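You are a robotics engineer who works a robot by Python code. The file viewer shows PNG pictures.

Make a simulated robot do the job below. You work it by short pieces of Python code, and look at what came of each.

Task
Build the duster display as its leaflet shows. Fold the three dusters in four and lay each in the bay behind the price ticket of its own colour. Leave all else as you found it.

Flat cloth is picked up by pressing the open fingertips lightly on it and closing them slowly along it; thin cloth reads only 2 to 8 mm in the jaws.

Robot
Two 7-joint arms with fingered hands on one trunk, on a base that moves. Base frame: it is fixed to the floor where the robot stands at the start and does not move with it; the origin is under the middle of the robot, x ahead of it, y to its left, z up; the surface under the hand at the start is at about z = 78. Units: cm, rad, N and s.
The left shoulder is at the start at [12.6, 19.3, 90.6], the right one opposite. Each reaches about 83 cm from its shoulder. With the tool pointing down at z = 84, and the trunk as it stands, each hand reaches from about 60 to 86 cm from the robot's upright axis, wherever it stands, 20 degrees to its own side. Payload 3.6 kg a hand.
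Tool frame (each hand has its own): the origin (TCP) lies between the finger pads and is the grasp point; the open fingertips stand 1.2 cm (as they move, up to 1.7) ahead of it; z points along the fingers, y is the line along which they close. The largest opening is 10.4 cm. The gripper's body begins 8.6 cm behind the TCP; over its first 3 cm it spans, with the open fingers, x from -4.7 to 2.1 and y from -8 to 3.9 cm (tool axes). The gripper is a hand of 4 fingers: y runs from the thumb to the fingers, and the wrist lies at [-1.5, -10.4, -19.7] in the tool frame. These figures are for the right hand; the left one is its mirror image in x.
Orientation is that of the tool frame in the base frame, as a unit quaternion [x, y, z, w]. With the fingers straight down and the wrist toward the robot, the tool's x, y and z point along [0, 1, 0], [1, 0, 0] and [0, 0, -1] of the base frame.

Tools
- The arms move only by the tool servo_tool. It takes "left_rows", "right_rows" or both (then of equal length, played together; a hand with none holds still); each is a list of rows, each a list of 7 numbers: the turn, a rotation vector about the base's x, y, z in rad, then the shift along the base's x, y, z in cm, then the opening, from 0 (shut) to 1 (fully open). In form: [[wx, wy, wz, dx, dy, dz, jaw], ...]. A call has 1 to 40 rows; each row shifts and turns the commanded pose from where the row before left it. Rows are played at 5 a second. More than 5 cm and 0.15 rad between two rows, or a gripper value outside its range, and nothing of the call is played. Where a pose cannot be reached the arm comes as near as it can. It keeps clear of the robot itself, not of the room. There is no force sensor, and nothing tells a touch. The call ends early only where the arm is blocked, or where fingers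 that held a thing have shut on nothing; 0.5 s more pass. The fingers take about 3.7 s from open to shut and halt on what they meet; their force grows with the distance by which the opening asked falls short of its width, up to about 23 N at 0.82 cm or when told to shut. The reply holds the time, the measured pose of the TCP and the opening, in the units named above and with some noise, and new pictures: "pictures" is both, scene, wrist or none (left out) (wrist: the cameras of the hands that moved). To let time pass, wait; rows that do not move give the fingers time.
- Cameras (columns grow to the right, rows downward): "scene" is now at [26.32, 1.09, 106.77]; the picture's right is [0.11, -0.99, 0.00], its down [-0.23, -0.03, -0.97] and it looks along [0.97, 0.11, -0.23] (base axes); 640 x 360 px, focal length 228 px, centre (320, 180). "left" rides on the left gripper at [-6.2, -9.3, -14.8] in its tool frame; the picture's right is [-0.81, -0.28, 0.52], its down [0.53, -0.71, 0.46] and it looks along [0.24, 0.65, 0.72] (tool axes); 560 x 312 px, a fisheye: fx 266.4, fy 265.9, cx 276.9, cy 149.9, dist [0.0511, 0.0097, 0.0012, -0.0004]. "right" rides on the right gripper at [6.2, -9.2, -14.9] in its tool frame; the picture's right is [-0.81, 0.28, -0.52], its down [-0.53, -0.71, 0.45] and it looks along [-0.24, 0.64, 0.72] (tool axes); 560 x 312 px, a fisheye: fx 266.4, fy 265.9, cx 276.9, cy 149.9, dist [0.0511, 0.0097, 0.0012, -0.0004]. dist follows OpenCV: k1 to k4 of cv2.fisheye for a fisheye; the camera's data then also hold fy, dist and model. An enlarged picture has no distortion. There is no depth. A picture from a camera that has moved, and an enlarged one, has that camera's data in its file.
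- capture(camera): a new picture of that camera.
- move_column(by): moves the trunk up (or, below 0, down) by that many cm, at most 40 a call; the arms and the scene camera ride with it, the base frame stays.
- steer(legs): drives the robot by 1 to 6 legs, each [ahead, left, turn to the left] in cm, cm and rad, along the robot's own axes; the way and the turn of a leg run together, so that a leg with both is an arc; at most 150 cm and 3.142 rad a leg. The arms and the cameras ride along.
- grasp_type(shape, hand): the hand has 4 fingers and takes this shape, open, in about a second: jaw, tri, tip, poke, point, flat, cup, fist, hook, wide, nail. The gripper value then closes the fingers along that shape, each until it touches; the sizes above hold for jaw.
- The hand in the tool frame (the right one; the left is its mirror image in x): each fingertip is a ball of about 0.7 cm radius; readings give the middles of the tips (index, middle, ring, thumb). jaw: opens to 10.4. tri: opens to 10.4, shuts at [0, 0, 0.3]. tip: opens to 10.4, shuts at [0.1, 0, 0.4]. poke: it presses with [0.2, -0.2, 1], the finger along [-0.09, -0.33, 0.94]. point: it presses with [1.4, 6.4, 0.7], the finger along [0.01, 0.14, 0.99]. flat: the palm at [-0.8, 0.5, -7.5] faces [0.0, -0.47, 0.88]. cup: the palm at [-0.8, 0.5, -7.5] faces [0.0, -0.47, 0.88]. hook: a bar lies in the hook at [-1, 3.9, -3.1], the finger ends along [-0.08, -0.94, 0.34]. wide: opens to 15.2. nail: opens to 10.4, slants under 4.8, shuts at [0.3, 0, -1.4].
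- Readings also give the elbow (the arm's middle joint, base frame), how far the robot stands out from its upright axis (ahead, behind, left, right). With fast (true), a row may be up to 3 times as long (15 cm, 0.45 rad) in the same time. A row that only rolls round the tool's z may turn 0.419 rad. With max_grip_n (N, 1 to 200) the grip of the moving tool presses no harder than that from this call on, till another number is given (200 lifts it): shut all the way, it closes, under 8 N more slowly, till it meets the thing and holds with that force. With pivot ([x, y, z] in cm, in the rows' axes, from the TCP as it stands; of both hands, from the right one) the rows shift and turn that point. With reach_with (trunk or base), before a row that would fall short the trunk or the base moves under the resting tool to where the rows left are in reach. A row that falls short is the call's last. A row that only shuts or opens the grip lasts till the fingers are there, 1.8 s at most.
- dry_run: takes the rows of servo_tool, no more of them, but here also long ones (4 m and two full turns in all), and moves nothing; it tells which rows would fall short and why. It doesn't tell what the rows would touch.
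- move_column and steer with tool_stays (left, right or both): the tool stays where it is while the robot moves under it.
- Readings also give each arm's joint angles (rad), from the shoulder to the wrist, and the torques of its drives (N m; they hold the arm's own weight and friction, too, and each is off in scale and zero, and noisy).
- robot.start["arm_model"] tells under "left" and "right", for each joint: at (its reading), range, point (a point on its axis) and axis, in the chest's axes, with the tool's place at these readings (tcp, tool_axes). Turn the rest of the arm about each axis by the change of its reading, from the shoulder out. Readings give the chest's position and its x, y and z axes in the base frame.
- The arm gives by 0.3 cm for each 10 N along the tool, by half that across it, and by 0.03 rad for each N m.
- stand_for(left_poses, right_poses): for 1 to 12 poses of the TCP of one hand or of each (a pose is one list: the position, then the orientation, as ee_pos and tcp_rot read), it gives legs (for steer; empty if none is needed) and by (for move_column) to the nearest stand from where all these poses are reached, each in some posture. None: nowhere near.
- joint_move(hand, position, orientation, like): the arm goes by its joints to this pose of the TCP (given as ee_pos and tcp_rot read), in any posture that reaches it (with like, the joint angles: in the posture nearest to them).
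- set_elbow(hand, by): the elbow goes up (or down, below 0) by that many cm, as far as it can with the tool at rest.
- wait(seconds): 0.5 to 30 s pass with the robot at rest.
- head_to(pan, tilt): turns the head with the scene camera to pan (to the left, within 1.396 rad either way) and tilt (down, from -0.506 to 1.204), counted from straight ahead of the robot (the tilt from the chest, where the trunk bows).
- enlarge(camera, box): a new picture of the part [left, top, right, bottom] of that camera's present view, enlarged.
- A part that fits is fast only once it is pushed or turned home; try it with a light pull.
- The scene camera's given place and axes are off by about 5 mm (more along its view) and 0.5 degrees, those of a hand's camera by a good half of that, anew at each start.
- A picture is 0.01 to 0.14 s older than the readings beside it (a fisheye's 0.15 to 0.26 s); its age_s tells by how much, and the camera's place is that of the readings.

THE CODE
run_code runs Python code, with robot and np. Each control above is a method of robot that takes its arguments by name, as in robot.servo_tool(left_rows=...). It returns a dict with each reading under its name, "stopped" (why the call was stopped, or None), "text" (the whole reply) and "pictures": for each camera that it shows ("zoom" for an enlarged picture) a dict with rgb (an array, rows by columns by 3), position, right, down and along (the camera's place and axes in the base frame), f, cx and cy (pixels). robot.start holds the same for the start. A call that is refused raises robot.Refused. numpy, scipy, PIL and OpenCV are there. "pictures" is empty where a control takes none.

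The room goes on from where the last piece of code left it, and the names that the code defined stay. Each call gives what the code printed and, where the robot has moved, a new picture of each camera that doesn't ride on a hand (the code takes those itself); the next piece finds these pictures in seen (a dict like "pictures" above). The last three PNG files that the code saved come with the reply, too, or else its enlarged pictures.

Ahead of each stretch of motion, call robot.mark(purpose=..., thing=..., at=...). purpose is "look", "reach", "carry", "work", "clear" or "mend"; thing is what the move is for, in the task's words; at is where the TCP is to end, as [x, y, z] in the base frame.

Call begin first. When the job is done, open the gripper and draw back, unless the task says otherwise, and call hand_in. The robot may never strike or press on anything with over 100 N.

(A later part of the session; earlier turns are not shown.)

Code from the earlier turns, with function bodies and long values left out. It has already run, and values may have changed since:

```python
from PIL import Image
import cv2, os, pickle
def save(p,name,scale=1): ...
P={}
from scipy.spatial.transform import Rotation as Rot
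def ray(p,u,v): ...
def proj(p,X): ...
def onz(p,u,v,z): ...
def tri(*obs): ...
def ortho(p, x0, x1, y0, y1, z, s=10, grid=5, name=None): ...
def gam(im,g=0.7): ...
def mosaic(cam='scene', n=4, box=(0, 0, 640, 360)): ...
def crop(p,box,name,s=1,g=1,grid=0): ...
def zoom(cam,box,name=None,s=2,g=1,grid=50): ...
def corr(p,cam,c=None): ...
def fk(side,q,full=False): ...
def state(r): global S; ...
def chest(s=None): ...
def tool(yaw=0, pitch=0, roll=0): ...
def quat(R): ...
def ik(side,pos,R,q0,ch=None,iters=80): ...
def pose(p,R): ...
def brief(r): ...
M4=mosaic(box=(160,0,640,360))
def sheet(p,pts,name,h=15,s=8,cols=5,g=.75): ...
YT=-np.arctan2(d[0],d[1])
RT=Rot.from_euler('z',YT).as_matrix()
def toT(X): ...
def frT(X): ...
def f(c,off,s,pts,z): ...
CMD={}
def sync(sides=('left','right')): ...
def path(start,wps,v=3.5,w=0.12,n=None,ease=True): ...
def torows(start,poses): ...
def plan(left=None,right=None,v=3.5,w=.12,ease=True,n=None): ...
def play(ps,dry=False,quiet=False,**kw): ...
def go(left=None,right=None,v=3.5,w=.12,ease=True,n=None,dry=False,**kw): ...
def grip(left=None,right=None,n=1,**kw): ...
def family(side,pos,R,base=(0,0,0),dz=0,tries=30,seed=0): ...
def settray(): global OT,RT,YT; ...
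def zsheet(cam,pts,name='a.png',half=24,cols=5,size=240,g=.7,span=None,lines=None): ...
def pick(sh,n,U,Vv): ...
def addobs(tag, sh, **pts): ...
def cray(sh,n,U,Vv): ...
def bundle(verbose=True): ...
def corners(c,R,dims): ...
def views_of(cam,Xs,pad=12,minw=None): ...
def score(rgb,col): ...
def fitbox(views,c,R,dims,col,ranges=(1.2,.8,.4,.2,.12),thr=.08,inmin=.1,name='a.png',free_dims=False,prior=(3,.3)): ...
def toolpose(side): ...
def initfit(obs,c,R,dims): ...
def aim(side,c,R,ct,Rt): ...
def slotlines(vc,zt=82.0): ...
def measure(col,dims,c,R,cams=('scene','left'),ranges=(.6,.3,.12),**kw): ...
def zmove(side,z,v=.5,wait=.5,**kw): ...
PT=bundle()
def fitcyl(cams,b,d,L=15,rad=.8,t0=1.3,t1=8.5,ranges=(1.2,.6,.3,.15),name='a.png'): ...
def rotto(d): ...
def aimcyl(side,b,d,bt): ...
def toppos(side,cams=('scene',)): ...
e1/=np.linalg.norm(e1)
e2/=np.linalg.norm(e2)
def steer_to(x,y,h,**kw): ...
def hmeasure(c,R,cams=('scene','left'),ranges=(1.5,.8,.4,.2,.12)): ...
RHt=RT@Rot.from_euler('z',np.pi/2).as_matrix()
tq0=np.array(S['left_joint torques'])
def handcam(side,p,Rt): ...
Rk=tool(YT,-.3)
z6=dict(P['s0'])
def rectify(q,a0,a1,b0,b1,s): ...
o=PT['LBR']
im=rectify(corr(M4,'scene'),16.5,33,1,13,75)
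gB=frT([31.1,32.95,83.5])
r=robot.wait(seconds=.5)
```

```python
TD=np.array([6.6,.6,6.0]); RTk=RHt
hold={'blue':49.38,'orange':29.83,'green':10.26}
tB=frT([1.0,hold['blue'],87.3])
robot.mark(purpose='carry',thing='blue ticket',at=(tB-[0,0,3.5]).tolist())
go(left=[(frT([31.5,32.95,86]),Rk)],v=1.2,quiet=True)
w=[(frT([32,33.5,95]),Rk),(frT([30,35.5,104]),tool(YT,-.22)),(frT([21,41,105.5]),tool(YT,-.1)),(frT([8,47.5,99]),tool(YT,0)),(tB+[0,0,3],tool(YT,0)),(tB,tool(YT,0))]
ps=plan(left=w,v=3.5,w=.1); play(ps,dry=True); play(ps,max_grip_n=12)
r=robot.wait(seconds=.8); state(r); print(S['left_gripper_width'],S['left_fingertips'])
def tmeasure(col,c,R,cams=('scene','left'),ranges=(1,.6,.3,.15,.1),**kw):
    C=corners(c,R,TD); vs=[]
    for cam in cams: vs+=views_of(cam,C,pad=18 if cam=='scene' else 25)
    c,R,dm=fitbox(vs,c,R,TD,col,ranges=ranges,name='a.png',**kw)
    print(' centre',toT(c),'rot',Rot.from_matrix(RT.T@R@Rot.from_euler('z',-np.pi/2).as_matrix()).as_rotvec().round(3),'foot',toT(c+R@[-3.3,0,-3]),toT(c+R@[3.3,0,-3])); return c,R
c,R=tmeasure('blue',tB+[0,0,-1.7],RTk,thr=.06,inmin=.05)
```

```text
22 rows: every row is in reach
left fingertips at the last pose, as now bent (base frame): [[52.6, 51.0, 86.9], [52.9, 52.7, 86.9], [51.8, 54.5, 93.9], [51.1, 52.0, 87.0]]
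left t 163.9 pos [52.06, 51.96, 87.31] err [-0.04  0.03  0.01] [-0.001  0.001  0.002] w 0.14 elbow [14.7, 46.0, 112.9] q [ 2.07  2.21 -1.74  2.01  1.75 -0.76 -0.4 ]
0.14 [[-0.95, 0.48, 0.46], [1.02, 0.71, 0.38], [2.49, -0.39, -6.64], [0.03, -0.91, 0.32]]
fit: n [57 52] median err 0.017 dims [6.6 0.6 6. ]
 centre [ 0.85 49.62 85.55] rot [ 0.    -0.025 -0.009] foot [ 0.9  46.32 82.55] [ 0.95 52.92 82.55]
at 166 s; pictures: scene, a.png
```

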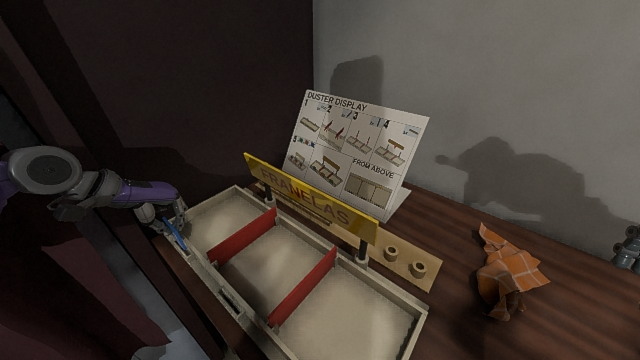

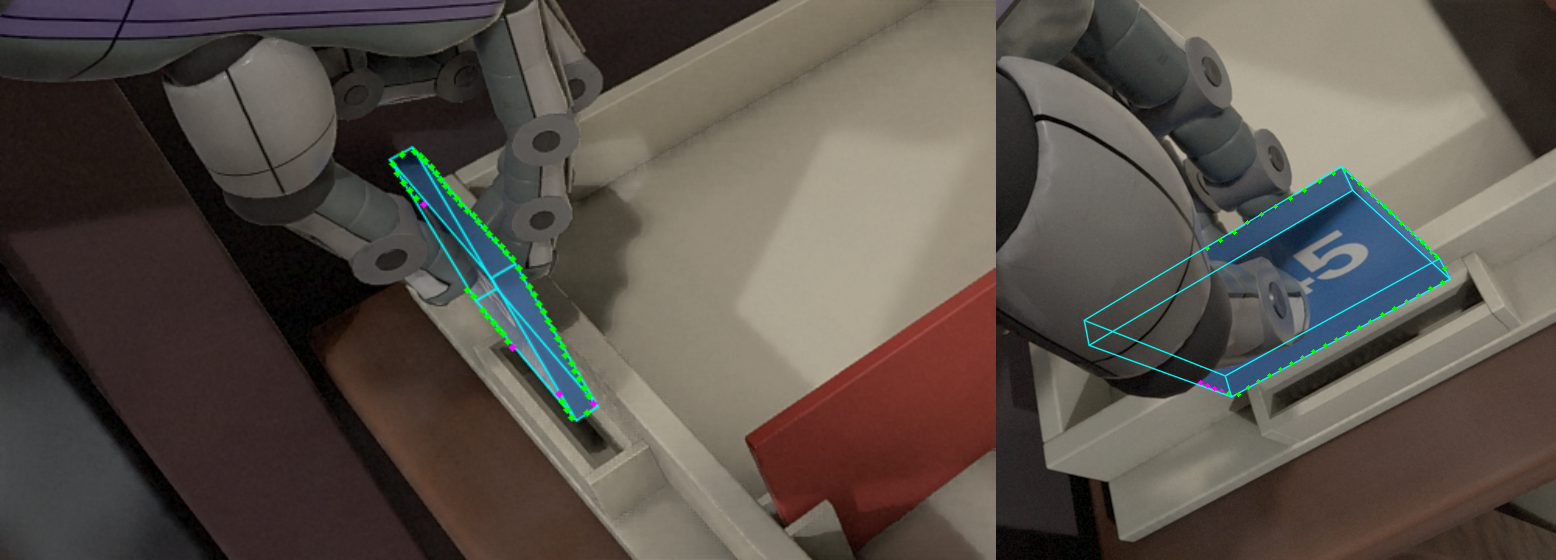

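```python
def hlines(vc,z=80.83):
    a=[frT([.32,vc-3.4,z]),frT([1.7,vc-3.4,z]),frT([1.7,vc+3.4,z]),frT([.32,vc+3.4,z])]
    b=[frT([.02,vc-3.76,z]),frT([1.7,vc-3.76,z]),frT([1.7,vc+3.76,z]),frT([.02,vc+3.76,z])]
    return list(zip(a,a[1:]+a[:1]))+list(zip(b,b[1:]+b[:1]))
vc=hold['blue']; pts={'right end':frT([1,vc-3.4,80.83]),'left end':frT([1,vc+3.4,80.83])}
zsheet('left',pts,'a.png',size=550,span=3.5,lines=hlines(vc))
zsheet('scene',pts,'b.png',size=550,span=3.5,lines=hlines(vc));
```

```text
at 166 s; pictures: a.png, b.png
```

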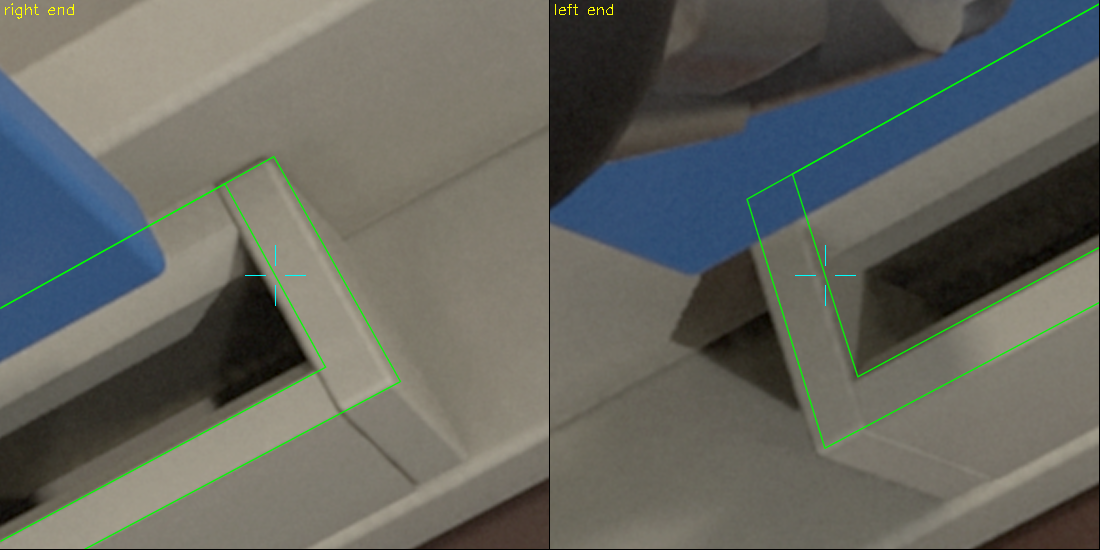

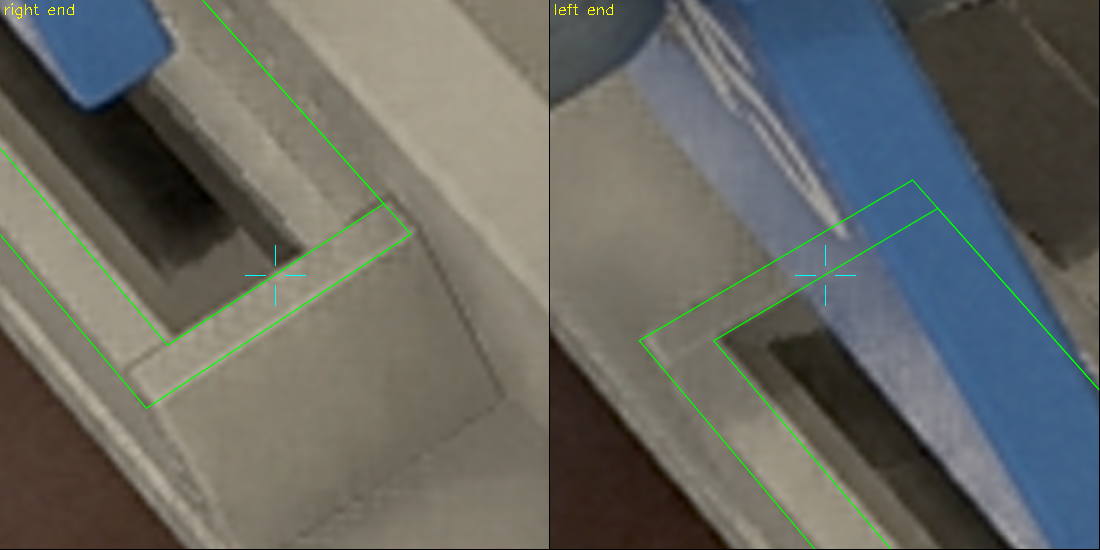

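```python
def insert_ticket(col,c,R,vc,side='left',**kw):
    global tq0
    tq0=np.array(S[side+'_joint torques'])
    p,Rn=aim(side,c,R,frT([.88,vc,81.2+3]),RTk)
    robot.mark(purpose='work',thing=col+' ticket',at=(p+[0,0,-2.2]).tolist())
    go(**{side:[(p,Rn),(p+[0,0,-1.0],Rn)]},v=.45,w=.03)
    e=S[side+'_ee_pos'][2]-CMD[side][0][2]
    if e<.13:
        zmove(side,p[2]-2.2-.45,v=.5,wait=.5)
        return tmeasure(col,frT([.88,vc,82.0]),RTk,ranges=(.8,.4,.2,.1),**kw)
    state(robot.wait(seconds=.5)); print('held up',e)
    return tmeasure(col,frT([.88,vc,83.7]),RTk,**kw)
c,R=insert_ticket('blue',c,R,49.41,thr=.06,inmin=.05)
```

```text
left t 167.9 pos [52.17, 51.69, 84.98] err [ 0.01 -0.03  0.03] [ 0.    -0.003  0.002] w 0.14 elbow [15.4, 46.4, 112.7] q [ 2.06  2.18 -1.81  2.01  1.7  -0.71 -0.37]
cmd z 83.30  meas 83.65  err [0.06 0.   0.35] tq [-0.9 -0.3 -1.5  0.1 -0.3 -0.4 -0. ] w 0.14
fit: n [30 45] median err 0.008 dims [6.6 0.6 6. ]
 centre [ 1.27 49.53 81.87] rot [ 0.032 -0.096  0.03 ] foot [ 1.66 46.33 78.78] [ 1.46 52.92 78.98]
at 170 s; pictures: scene, a.png
```

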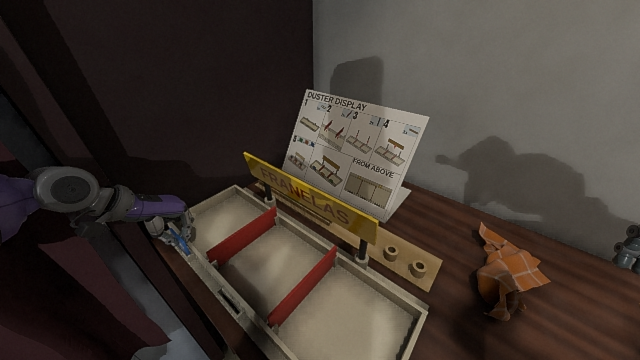

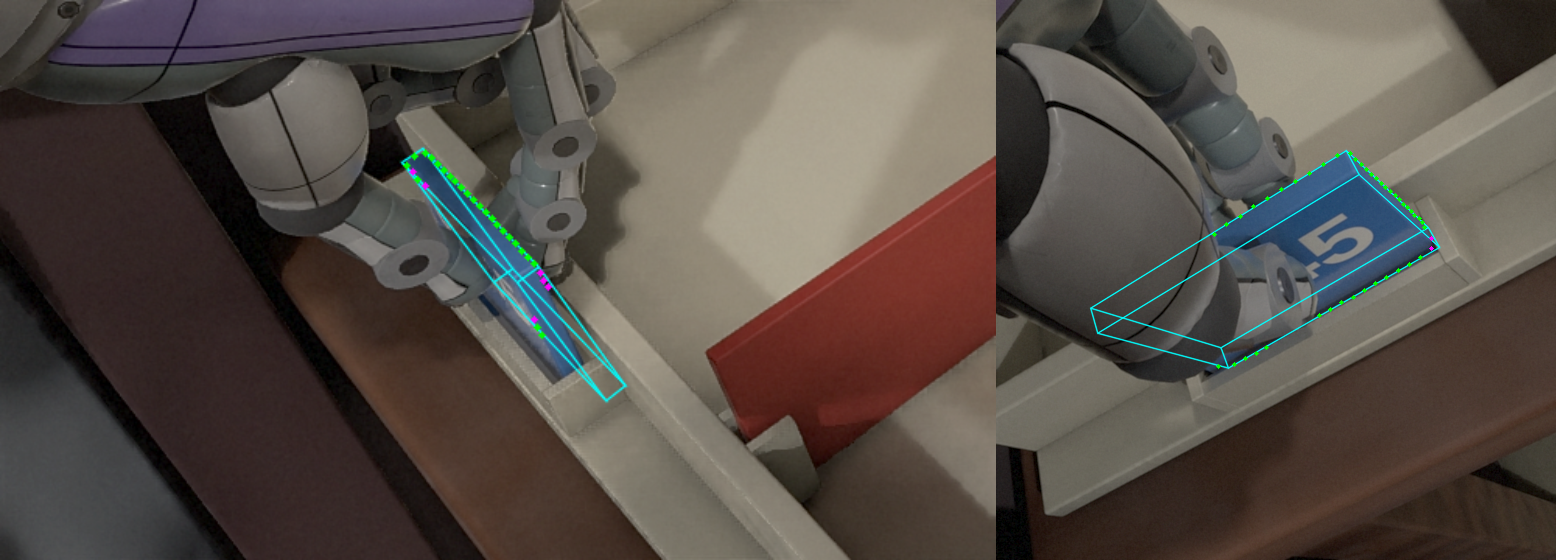

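```python
zmove('left',83.98,v=.5,wait=0)
zmove('left',83.45,v=.5,wait=0)
p=CMD['left'][0].copy(); Rn=CMD['left'][1]
robot.mark(purpose='clear',thing='blue ticket',at=(p+[0,0,6]).tolist())
grip(left=.25,quiet=True)
gO=frT([31.1,52.85,83.5])
for ph,rl in((-.3,0),(-.22,0),(-.25,.1)):
    o=family('left',gO,tool(YT,ph,rl)); print(ph,rl,len(o),o[len(o)//2] if o else None)
o=family('left',frT([31.1,42.95,83.5]),Rk); print(len(o),o[len(o)//2])
```

```text
cmd z 83.98  meas 83.98  err [ 0.06 -0.01  0.  ] tq [-0.3  0.1  0.   0.9 -0.  -0.1  0. ] w 0.14
cmd z 83.45  meas 83.67  err [ 0.07 -0.01  0.22] tq [-0.8 -0.7 -1.4  0.2 -0.2 -0.2 -0. ] w 0.14
-0.3 0 29 ([53.0, 42.0, 110.0], 0.51, [2.03, 0.89, -1.79, 0.54, 1.96, -1.07, -0.51])
-0.22 0 29 ([50.0, 44.0, 110.0], 0.69, [2.01, 1.0, -1.71, 0.73, 1.88, -0.99, -0.44])
-0.25 0.1 29 ([50.0, 44.0, 111.0], 0.75, [2.07, 1.01, -1.82, 0.83, 1.79, -0.95, -0.35])
29 ([49.0, 45.0, 111.0], 0.83, [2.06, 1.05, -1.74, 1.16, 1.62, -1.02, 0.03])
at 172 s; pictures: scene
```

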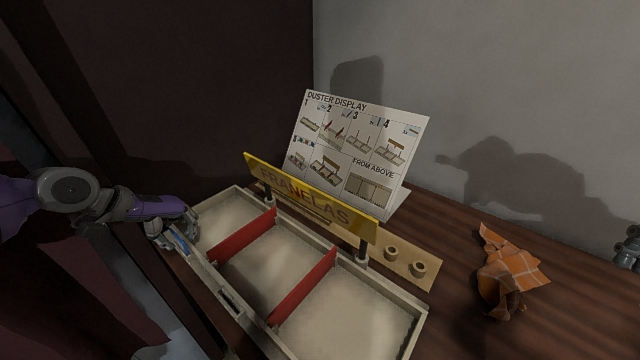

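```python
Ro=tool(YT,-.28)
robot.mark(purpose='reach',thing='orange ticket',at=gO.tolist())
w=[(p+[0,0,4.5],Rn,.28),(frT([12,51.5,95]),tool(YT,-.08),.3),(frT([25,53.3,96]),tool(YT,-.2),.32),(frT([31.5,52.85,89]),Ro,.32)]
ps=plan(left=w,v=3.5,w=.1); play(ps,dry=True); play(ps)
r=robot.wait(seconds=.5); state(r)
zsheet('left',{'OTR':frT([30.2,49.55,84.75]),'GTL':frT([30.15,46.25,84.75]),'GTR':frT([30.25,39.65,84.75])},'a.png',size=350,span=4,cols=4)
save(robot.capture(camera='left')['pictures']['left'],'b.png',2)
zoom('scene',[170,70,360,230],'c.png',s=2,g=.7);
```

```text
15 rows: every row is in reach
left fingertips at the last pose, as now bent (base frame): [[84.5, 51.7, 88.1], [84.7, 53.5, 88.1], [83.9, 55.2, 94.6], [80.7, 52.9, 89.3]]
left t 175.7 pos [82.77, 52.8, 88.99] err [-0.01  0.02 -0.01] [-0.    -0.002  0.004] w 3.14 elbow [52.0, 42.7, 110.8] q [ 2.    0.93 -1.35  0.61  1.58 -1.25 -0.44]
at 176 s; pictures: scene, a.png, b.png, c.png
```

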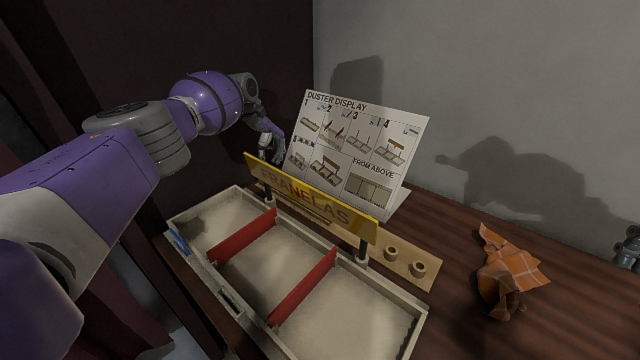

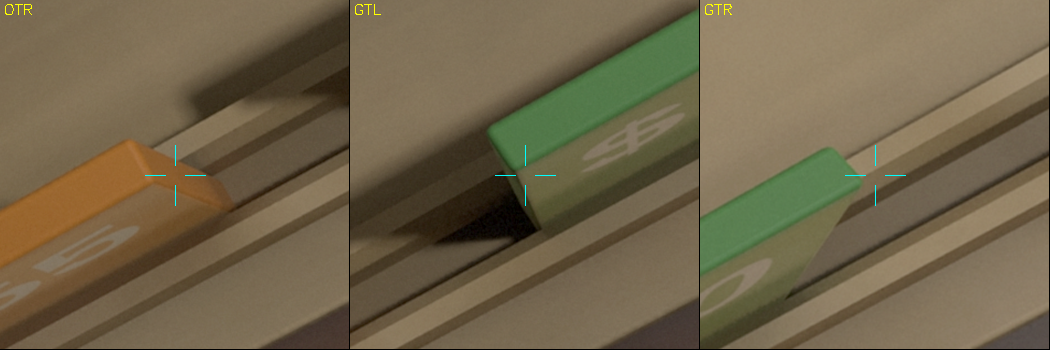

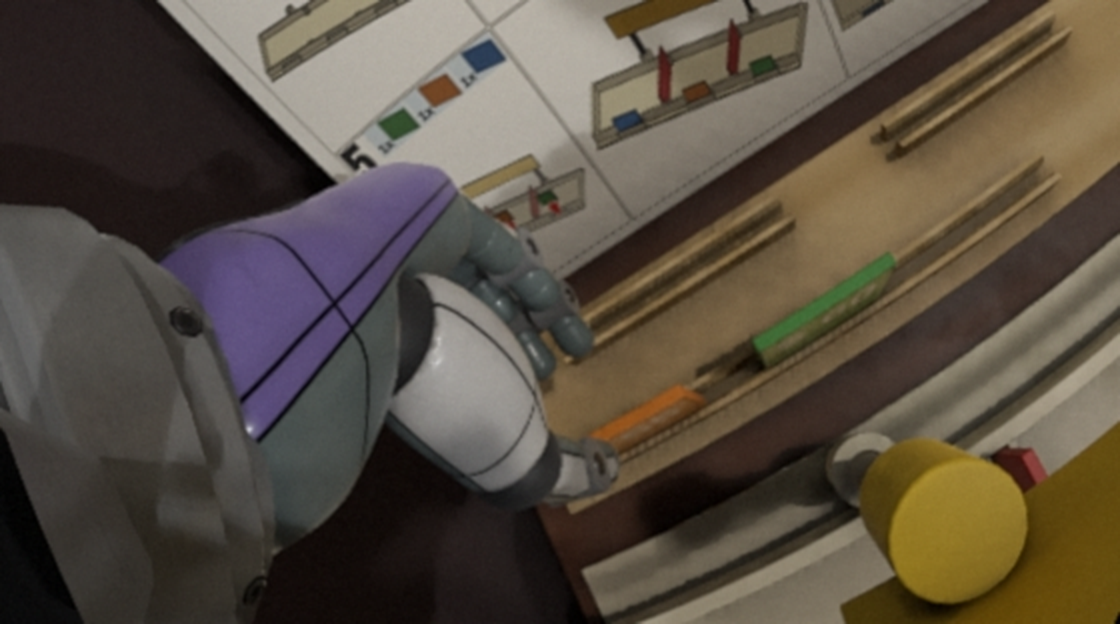

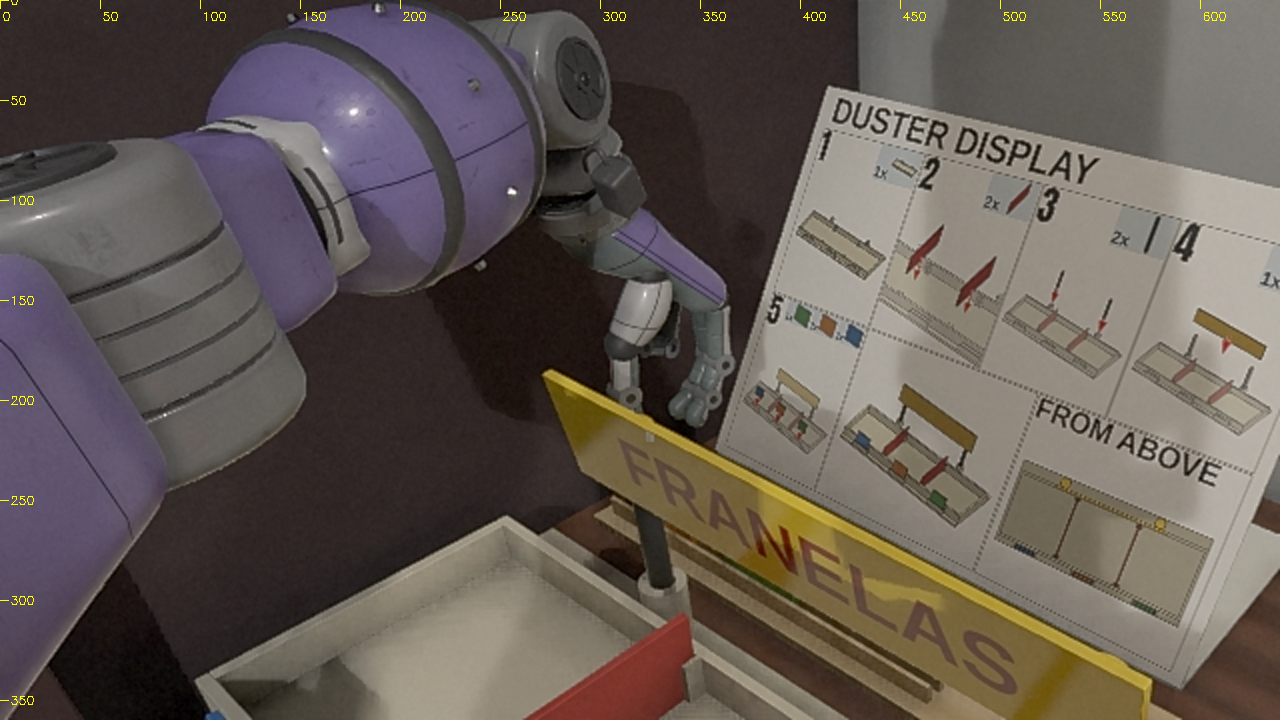

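```python
gO=frT([31.1,53.08,83.5])
go(left=[(frT([31.3,53.05,86]),Ro,.3),(gO,Ro,.24)],v=1.6,quiet=True)
r=grip(left=0,max_grip_n=6); print(S['left_fingertips'])
if S['left_gripper_width']>.08:
    tO=frT([1.0,hold['orange']-.15,87.0])
    robot.mark(purpose='carry',thing='orange ticket',at=(tO-[0,0,3.3]).tolist())
    go(left=[(frT([31.5,53.08,86]),Ro)],v=1.2,quiet=True)
    w=[(frT([31.5,51.5,95]),tool(YT,-.24)),(frT([29.5,46,104]),tool(YT,-.18)),(frT([20.5,39,105.5]),tool(YT,-.08)),(frT([10,32,99]),tool(YT,.02)),(tO+[6.2,0,5],tool(YT,.02))]
    ps=plan(left=w,v=3.5,w=.1); play(ps,dry=True); play(ps,max_grip_n=12)
    steer_to(17.4,-.29,0.006)
    w=[(tO,tool(YT,.02))]; go(left=w,dry=True); go(left=w,v=2)
    r=robot.wait(seconds=.6); state(r); print(S['left_gripper_width'],S['left_fingertips'])
    c,R=tmeasure('orange',tO+[0,0,-1.7],RTk,thr=.1,inmin=.25)
    vc=hold['orange']; pts={'right end':frT([1,vc-3.4,80.83]),'left end':frT([1,vc+3.4,80.83])}
    zsheet('left',pts,'b.png',size=450,span=3.5,lines=hlines(vc))
    zsheet('scene',pts,'c.png',size=450,span=3.5,lines=hlines(vc));
```

```text
left t 179.7 pos [82.44, 53.02, 83.5] err [ 0.03 -0.02 -0.  ] [-0.001 -0.002  0.001] w 0.28 elbow [52.1, 42.2, 108.2] q [ 1.87  0.91 -1.31  0.57  1.6  -1.15 -0.48]
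[[-0.71, 0.78, 0.41], [0.86, 0.58, 0.45], [2.45, -0.7, -6.07], [-0.04, -1.16, 0.33]]
20 rows: left hand would fall short: row 17, 18, 19 (row 17: joint 4 at its end (1 is at the shoulder); short by 2.1 cm and 0.0 rad; the last pose is in reach with the trunk moved by 10.0 cm; with reach_with the robot looks for a place from which the rows are in reach)
left fingertips at the last pose, as now bent (base frame): [[57.3, 31.4, 91.6], [57.3, 33.1, 91.6], [56.2, 34.8, 98.5], [55.6, 32.4, 91.7]]
left t 184.7 pos [58.78, 33.53, 97.46] err [2.17 1.22 5.46] [-0.002  0.006  0.002] w 0.2 elbow [23.2, 49.6, 112.2] q [ 2.21  1.92 -1.44  2.51  1.39 -1.15  0.56]
stopped None t 186.1 base [17.27, -0.2, 0.004] L [52.92, 33.4, 97.45] 0.14 R [68.14, -15.95, 100.97] 4.56
4 rows: left hand would fall short: row 1, 2, 3, 4 (row 1: joint 4 at its end (1 is at the shoulder); short by 1.7 cm and 0.0 rad; the last pose is in reach with the trunk moved by 5.0 cm; with reach_with the robot looks for a place from which the rows are in reach)
left fingertips at the last pose, as now bent (base frame): [[50.9, 31.3, 86.6], [50.9, 33.3, 86.6], [50.1, 34.8, 93.5], [49.3, 32.3, 86.7]]
left t 186.8 pos [52.82, 33.49, 96.82] err [2.41 1.18 9.82] [-0.003  0.002 -0.003] w 0.14 elbow [16.9, 49.5, 112.2] q [ 2.19  1.93 -1.46  2.51  1.37 -1.12  0.56]
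0.0 [[-0.83, 0.6, 0.45], [0.8, 0.43, 0.36], [2.5, -0.45, -6.42], [0.0, -1.03, 0.31]]
fit: n [2] median err 0.001 dims [6.6 0.6 6. ]
 centre [ 1.7  29.43 85.32] rot [-0.007 -0.022 -0.022] foot [ 1.69 26.11 82.34] [ 1.84 32.71 82.3 ]
at 187 s; pictures: scene, a.png, b.png, c.png
```

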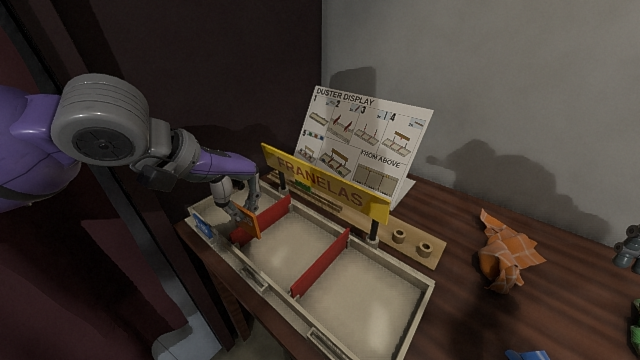

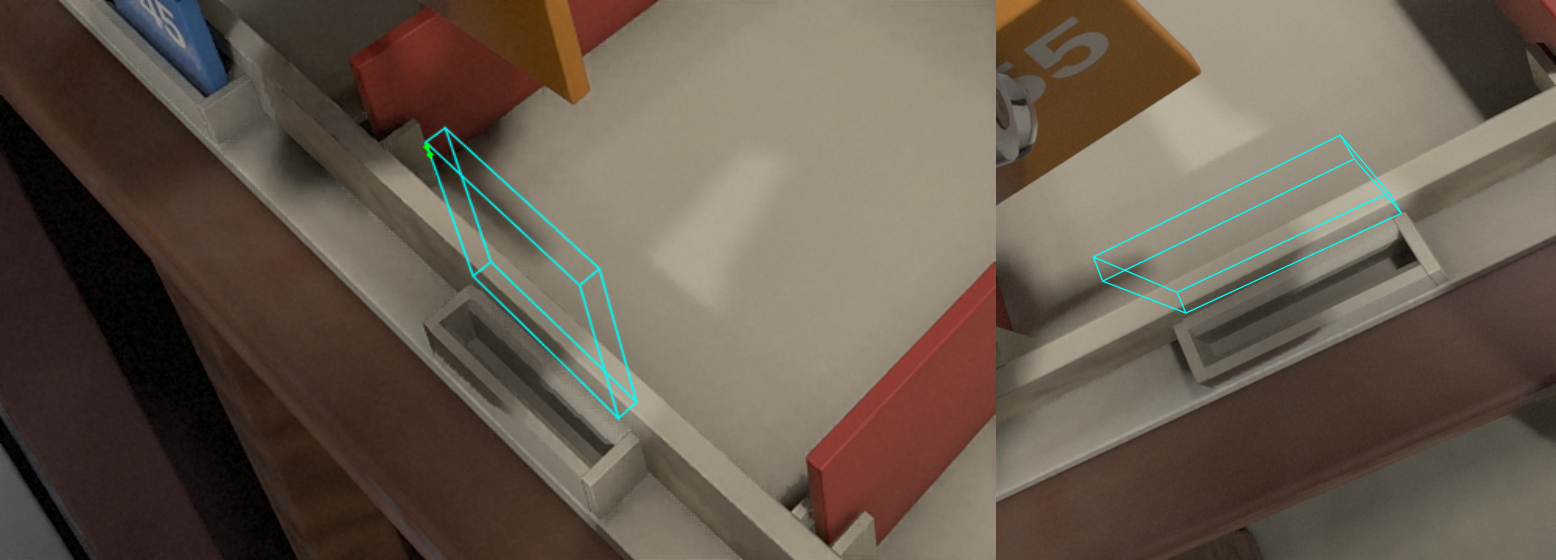

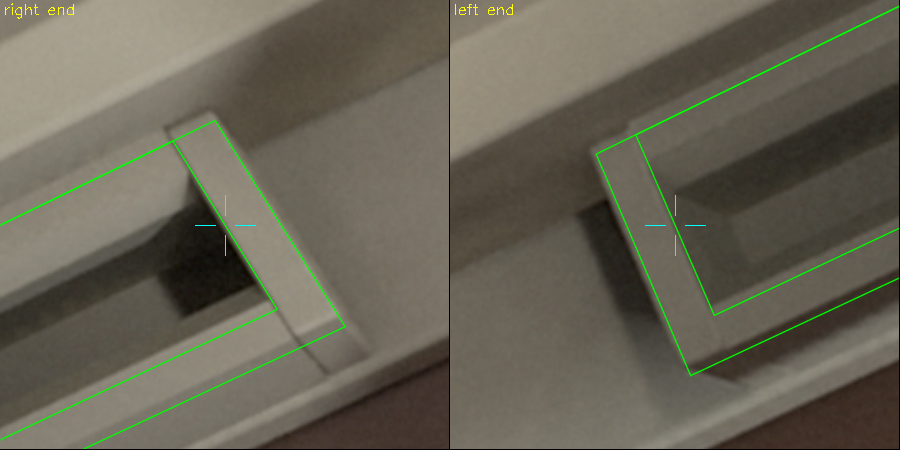

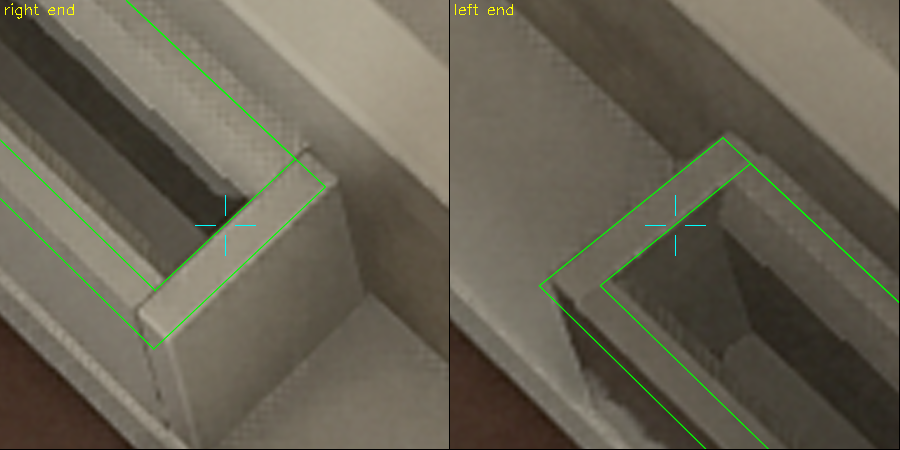

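```python
sync()
def ok(ps):
    N=len(next(iter(ps.values()))); k=max(1,int(np.ceil(N/39)))
    r=robot.dry_run(**{s+'_rows':torows(CMD[s],p[k-1::k]+([p[-1]] if N%k else [])) for s,p in ps.items()})
    good='fall short' not in r['text']
    if not good: print('DRY RUN:',r['text'][:900])
    return good
def run(left=None,right=None,v=3.5,w=.12,ease=True,n=None,**kw):
    ps=plan(left,right,v,w,ease,n)
    if not ok(ps): raise RuntimeError('not reachable')
    return play(ps,**kw)
steer_to(11.8,-.2,0.004)
run(left=[(tO,tool(YT,.02))],v=2.2)
r=robot.wait(seconds=.6); state(r); print(S['left_gripper_width'],S['left_fingertips'])
c,R=tmeasure('orange',tO+[0,0,-1.7],RTk,thr=.1,inmin=.25)
zsheet('left',pts,'b.png',size=450,span=3.5,lines=hlines(vc))
zsheet('scene',pts,'c.png',size=450,span=3.5,lines=hlines(vc));
```

```text
stopped None t 188.8 base [12.03, -0.15, -0.004] L [47.48, 33.49, 96.83] 0.0 R [62.72, -15.96, 100.97] 4.56
left t 190.5 pos [50.32, 32.26, 86.96] err [-0.09 -0.05 -0.04] [-0.003  0.002 -0.003] w 0.03 elbow [16.1, 50.4, 112.5] q [ 2.    1.78 -1.73  2.45  0.91 -0.86  0.81]
0.03 [[-0.83, 0.6, 0.4], [0.8, 0.43, 0.36], [2.5, -0.45, -6.42], [-0.12, -0.95, 0.35]]
fit: n [53 48] median err 0.015 dims [6.6 0.6 6. ]
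 centre [ 0.63 29.65 85.26] rot [-0.012 -0.031  0.085] foot [ 1.01 26.33 82.3 ] [ 0.45 32.9  82.22]
at 191 s; pictures: scene, a.png, b.png, c.png
```

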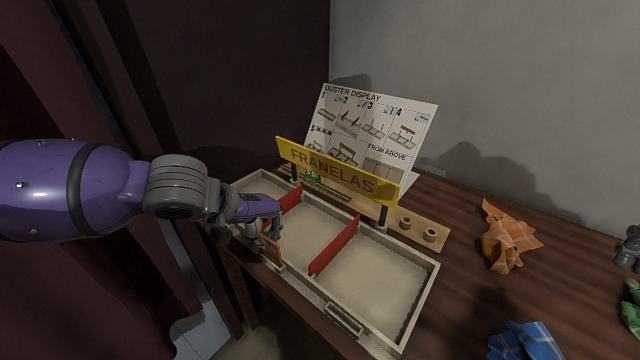

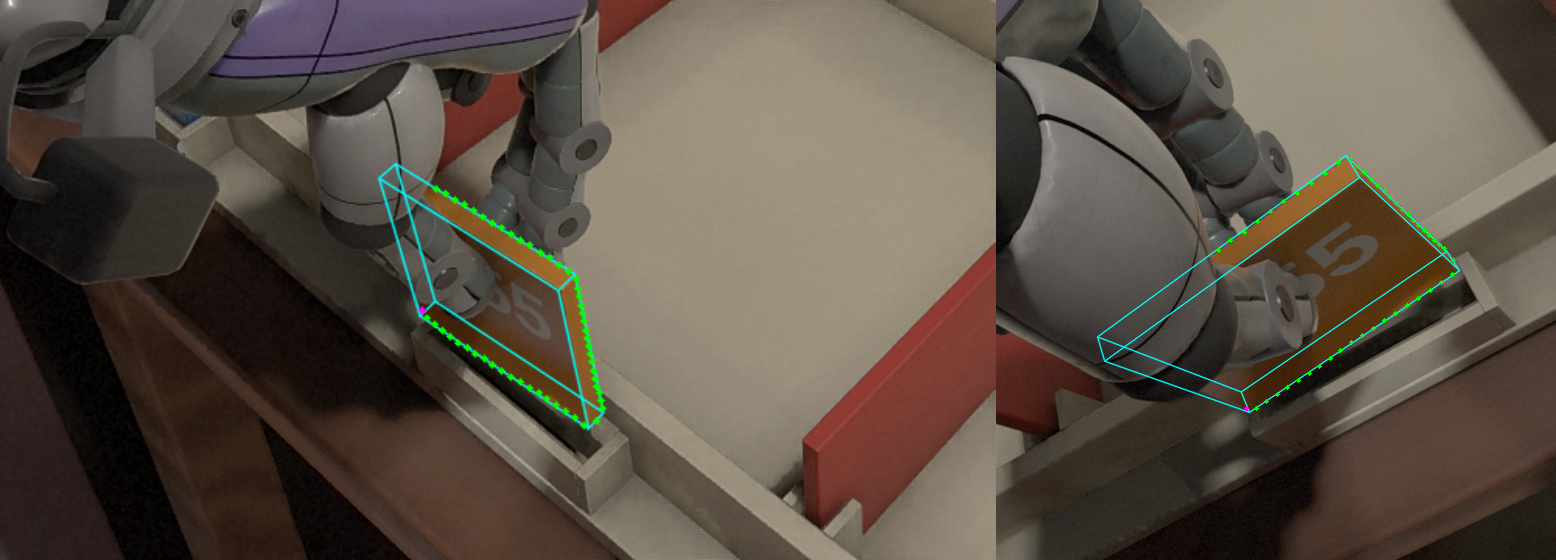

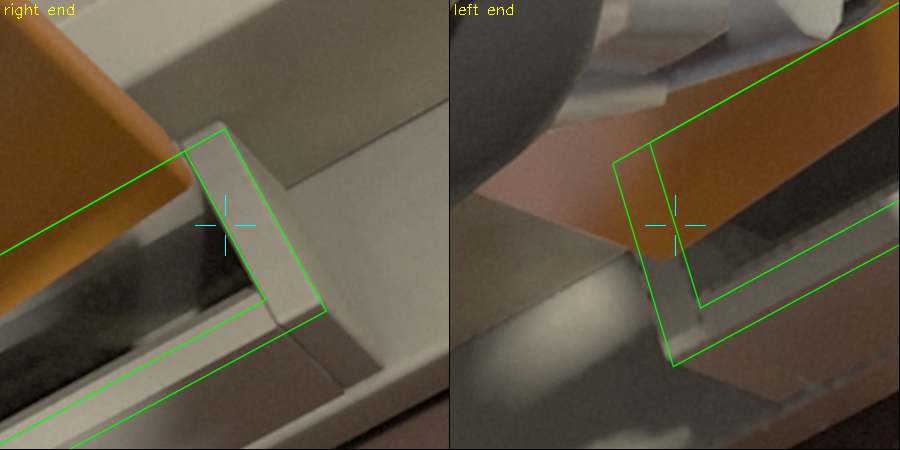

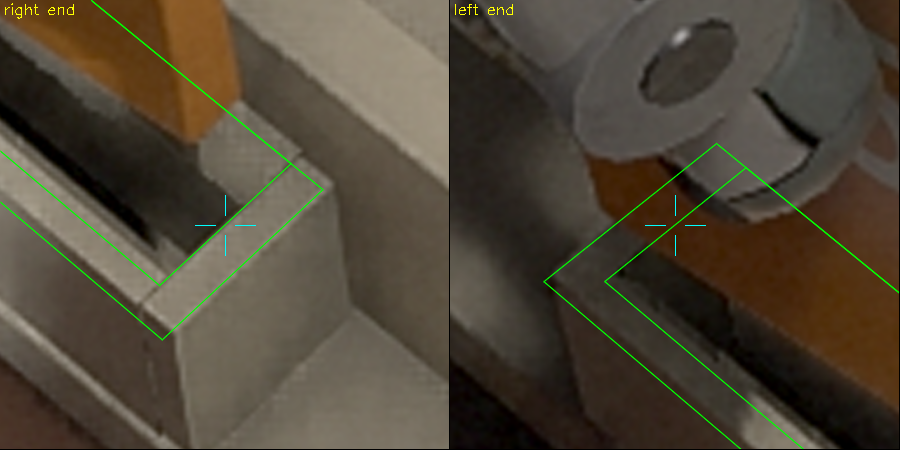

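```python
def insert_ticket(col,c,R,vc,uc,side='left'):
    global tq0
    tq0=np.array(S[side+'_joint torques'])
    p,Rn=aim(side,c,R,frT([uc,vc,81.2+3]),RTk)
    robot.mark(purpose='work',thing=col+' ticket',at=(p+[0,0,-2.2]).tolist())
    run(**{side:[(p,Rn),(p+[0,0,-1.0],Rn)]},v=.45,w=.03)
    e=S[side+'_ee_pos'][2]-CMD[side][0][2]
    if e<.13:
        zmove(side,p[2]-2.2-.45,v=.5,wait=.5); print('expected stop',p[2]-2.2)
    else:
        state(robot.wait(seconds=.5)); print('held up',e)
    zsheet(side,{'t':frT([uc,vc,82])},'a.png',size=500,span=9); zsheet('scene',{'t':frT([uc,vc,82])},'b.png',size=500,span=10)
insert_ticket('orange',c,R,29.85,.94)
```

```text
left t 192.6 pos [50.72, 32.41, 85.0] err [-0.06 -0.01  0.07] [-0.006  0.001 -0.001] w 0.03 elbow [17.3, 50.5, 112.4] q [ 1.96  1.74 -1.75  2.38  0.93 -0.8   0.7 ]
cmd z 83.28  meas 83.61  err [ 0.02 -0.    0.33] tq [-1.9 -0.2 -1.8  0.   0.4 -0.3  0. ] w 0.17
expected stop 83.73044595262316
at 194 s; pictures: scene, a.png, b.png
```

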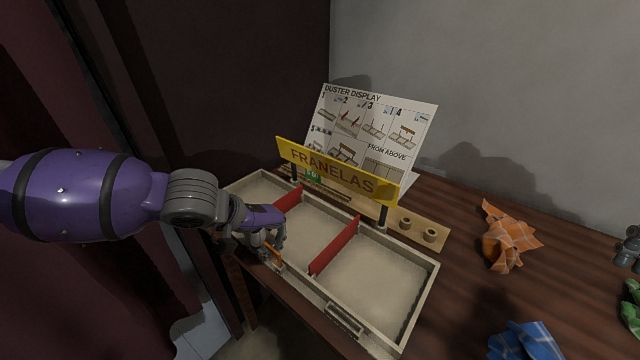

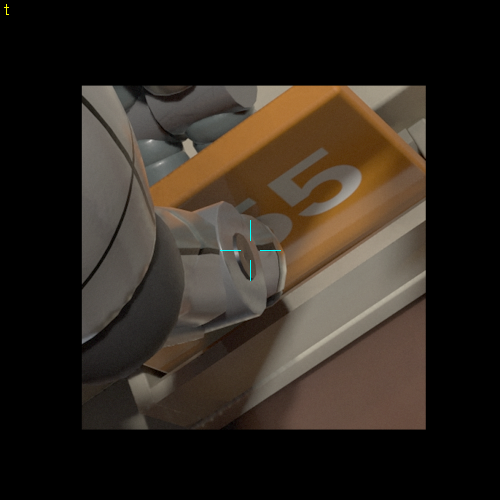

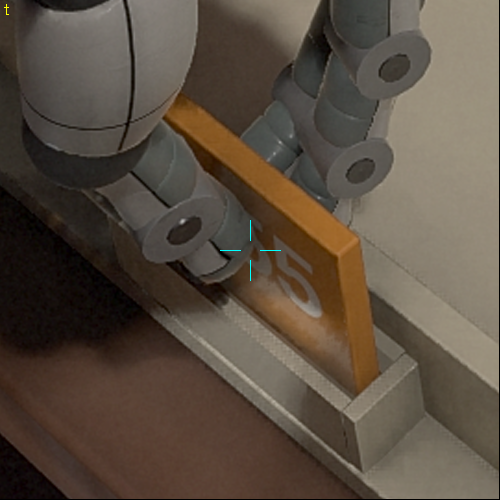

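```python
p=CMD['left'][0].copy(); Rn=CMD['left'][1]; p[2]=83.65
robot.mark(purpose='clear',thing='orange ticket',at=(p+[0,0,6]).tolist())
go(left=[(p,Rn,0)],n=1,quiet=True); grip(left=.25,quiet=True)
gG=frT([31.1,43.05,83.5])
robot.mark(purpose='reach',thing='green ticket',at=gG.tolist())
run(left=[(p+[.3,0,4.5],Rn,.28),(frT([8,36,96]),tool(YT,-.05),.3),(frT([14,41,102]),tool(YT,-.1),.32)],v=3.5,w=.1)
steer_to(22,-.15,0)
run(left=[(frT([29.5,42.8,101]),tool(YT,-.2),.32),(frT([32,43.05,96]),Rk,.32),(frT([31.6,43.05,88.5]),Rk,.32)],v=2.8,w=.1)
r=robot.wait(seconds=.5); state(r)
zsheet('left',{'GTR':frT([30.25,39.78,84.75])},'a.png',size=350,span=4,cols=4)
save(robot.capture(camera='left')['pictures']['left'],'b.png',2)
zoom('scene',[170,70,360,230],'c.png',s=2,g=.7);
```

```text
left t 198.8 pos [64.26, 42.45, 102.04] err [-0.07 -0.02  0.04] [0.    0.    0.004] w 3.25 elbow [28.6, 49.2, 114.5] q [ 2.25  1.37 -1.42  1.63  1.52 -1.32  0.19]
stopped None t 200.3 base [21.93, 0.16, -0.005] L [74.28, 42.46, 101.98] 3.25 R [72.69, -15.95, 100.96] 4.56
left t 202.5 pos [81.96, 43.05, 88.59] err [-0.09  0.04  0.09] [-0.001 -0.002  0.004] w 3.25 elbow [49.0, 43.9, 111.2] q [ 2.02  1.   -1.49  1.07  1.53 -1.2  -0.02]
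at 203 s; pictures: scene, a.png, b.png, c.png
```

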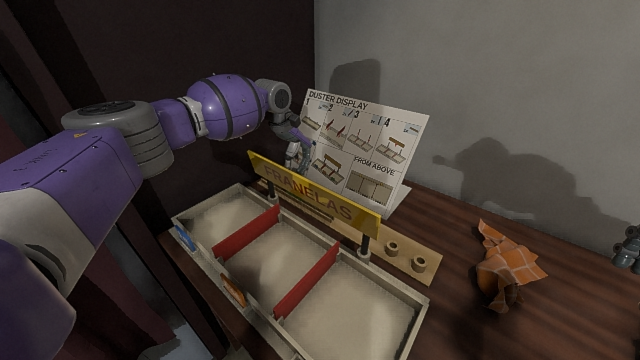

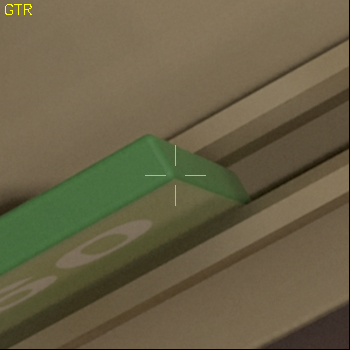

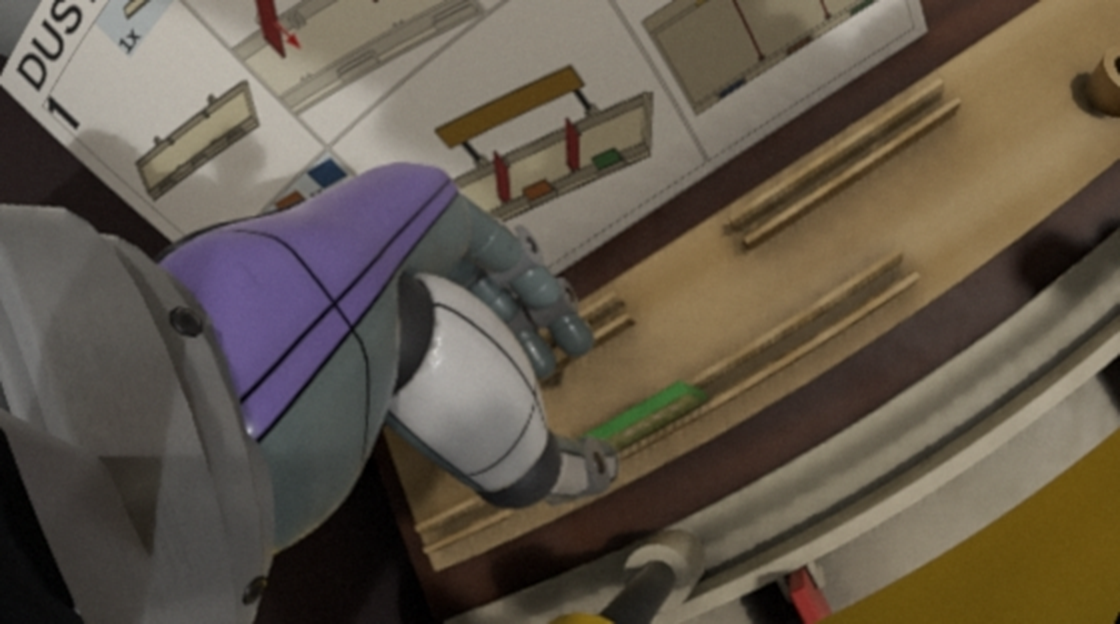

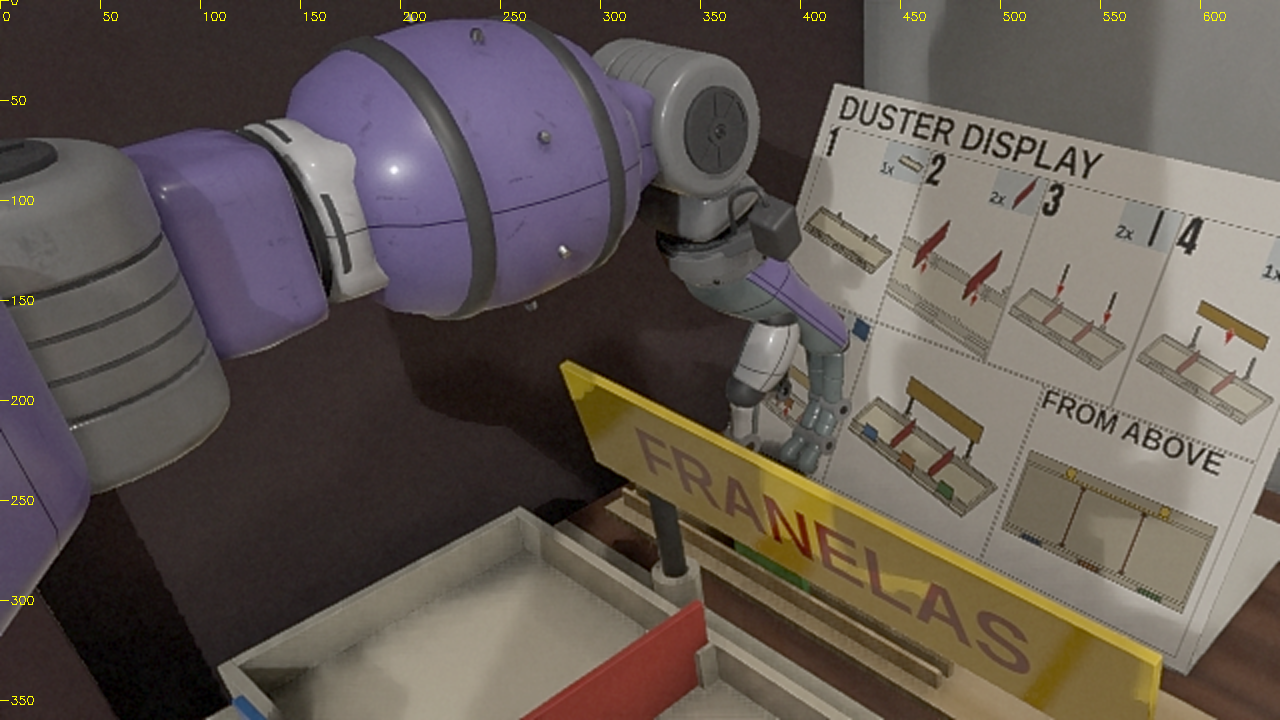

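```python
gG=frT([31.15,43.08,83.45])
run(left=[(frT([31.35,43.08,86]),Rk,.3),(gG,Rk,.24)],v=1.6,quiet=True)
r=grip(left=0,max_grip_n=6); print(S['left_fingertips'])
assert S['left_gripper_width']>.08
tG=frT([1.15,hold['green'],87.0])
robot.mark(purpose='carry',thing='green ticket',at=(tG-[0,0,3.3]).tolist())
run(left=[(frT([31.55,43.08,86]),Rk)],v=1.2,quiet=True)
run(left=[(frT([32,42.5,95]),Rk),(frT([29.5,39.5,104]),tool(YT,-.2)),(frT([20.5,34.5,105.5]),tool(-.04,-.08)),(frT([13.5,29.5,100]),tool(-.03,.02))],v=3.5,w=.1,max_grip_n=12)
BC=frT([-41,-20,0]); print(BC)
steer_to(BC[0],BC[1],YT)
run(left=[(tG,tool(YT-.03,.03))],v=2.5)
r=robot.head_to(pan=0.2,tilt=0.7); state(r); print(S['left_gripper_width'],S['left_fingertips'])
c,R=tmeasure('green',tG+[0,0,-1.7],RTk,thr=.06,inmin=.05)
vc=hold['green']; pts={'right end':frT([1,vc-3.4,80.83]),'left end':frT([1,vc+3.4,80.83])}
zsheet('left',pts,'b.png',size=450,span=3.5,lines=hlines(vc))
zsheet('scene',pts,'c.png',size=450,span=3.5,lines=hlines(vc));
```

```text
left t 206.2 pos [81.54, 43.08, 83.54] err [-0.06  0.    0.09] [ 0.    -0.003  0.004] w 0.11 elbow [48.8, 43.9, 109.1] q [ 1.92  1.   -1.48  1.06  1.52 -1.1  -0.02]
[[-0.96, 0.65, 0.47], [0.94, 0.7, 0.31], [2.45, -0.66, -6.11], [-0.01, -1.08, 0.31]]
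left t 210.6 pos [62.78, 31.01, 100.05] err [-0.07 -0.05  0.05] [-0.001  0.002 -0.001] w 0.11 elbow [30.0, 50.6, 113.4] q [ 2.19  1.65 -1.36  2.41  1.33 -1.27  0.77]
[  4.31407303 -13.59611081   0.        ]
stopped None t 212.9 base [4.11, -14.33, -0.085] L [47.47, 13.21, 100.05] 0.11 R [53.37, -34.44, 101.01] 4.56
left t 214.7 pos [48.9, 12.98, 86.94] err [ 0.    0.04 -0.06] [-0.005  0.003  0.002] w 0.14 elbow [17.6, 35.3, 112.29] q [ 1.88  1.61 -1.6   2.37  0.83 -0.93  0.98]
0.14 [[-0.92, 0.5, 0.41], [0.91, 0.69, 0.33], [2.56, -0.41, -6.57], [-0.01, -1.05, 0.26]]
fit: n [35 32] median err 0.009 dims [6.6 0.6 6. ]
 centre [ 0.9  10.3  85.35] rot [-0.011 -0.058 -0.116] foot [ 0.69  6.98 82.38] [ 1.46 13.54 82.33]
at 216 s; pictures: scene, a.png, b.png, c.png
```

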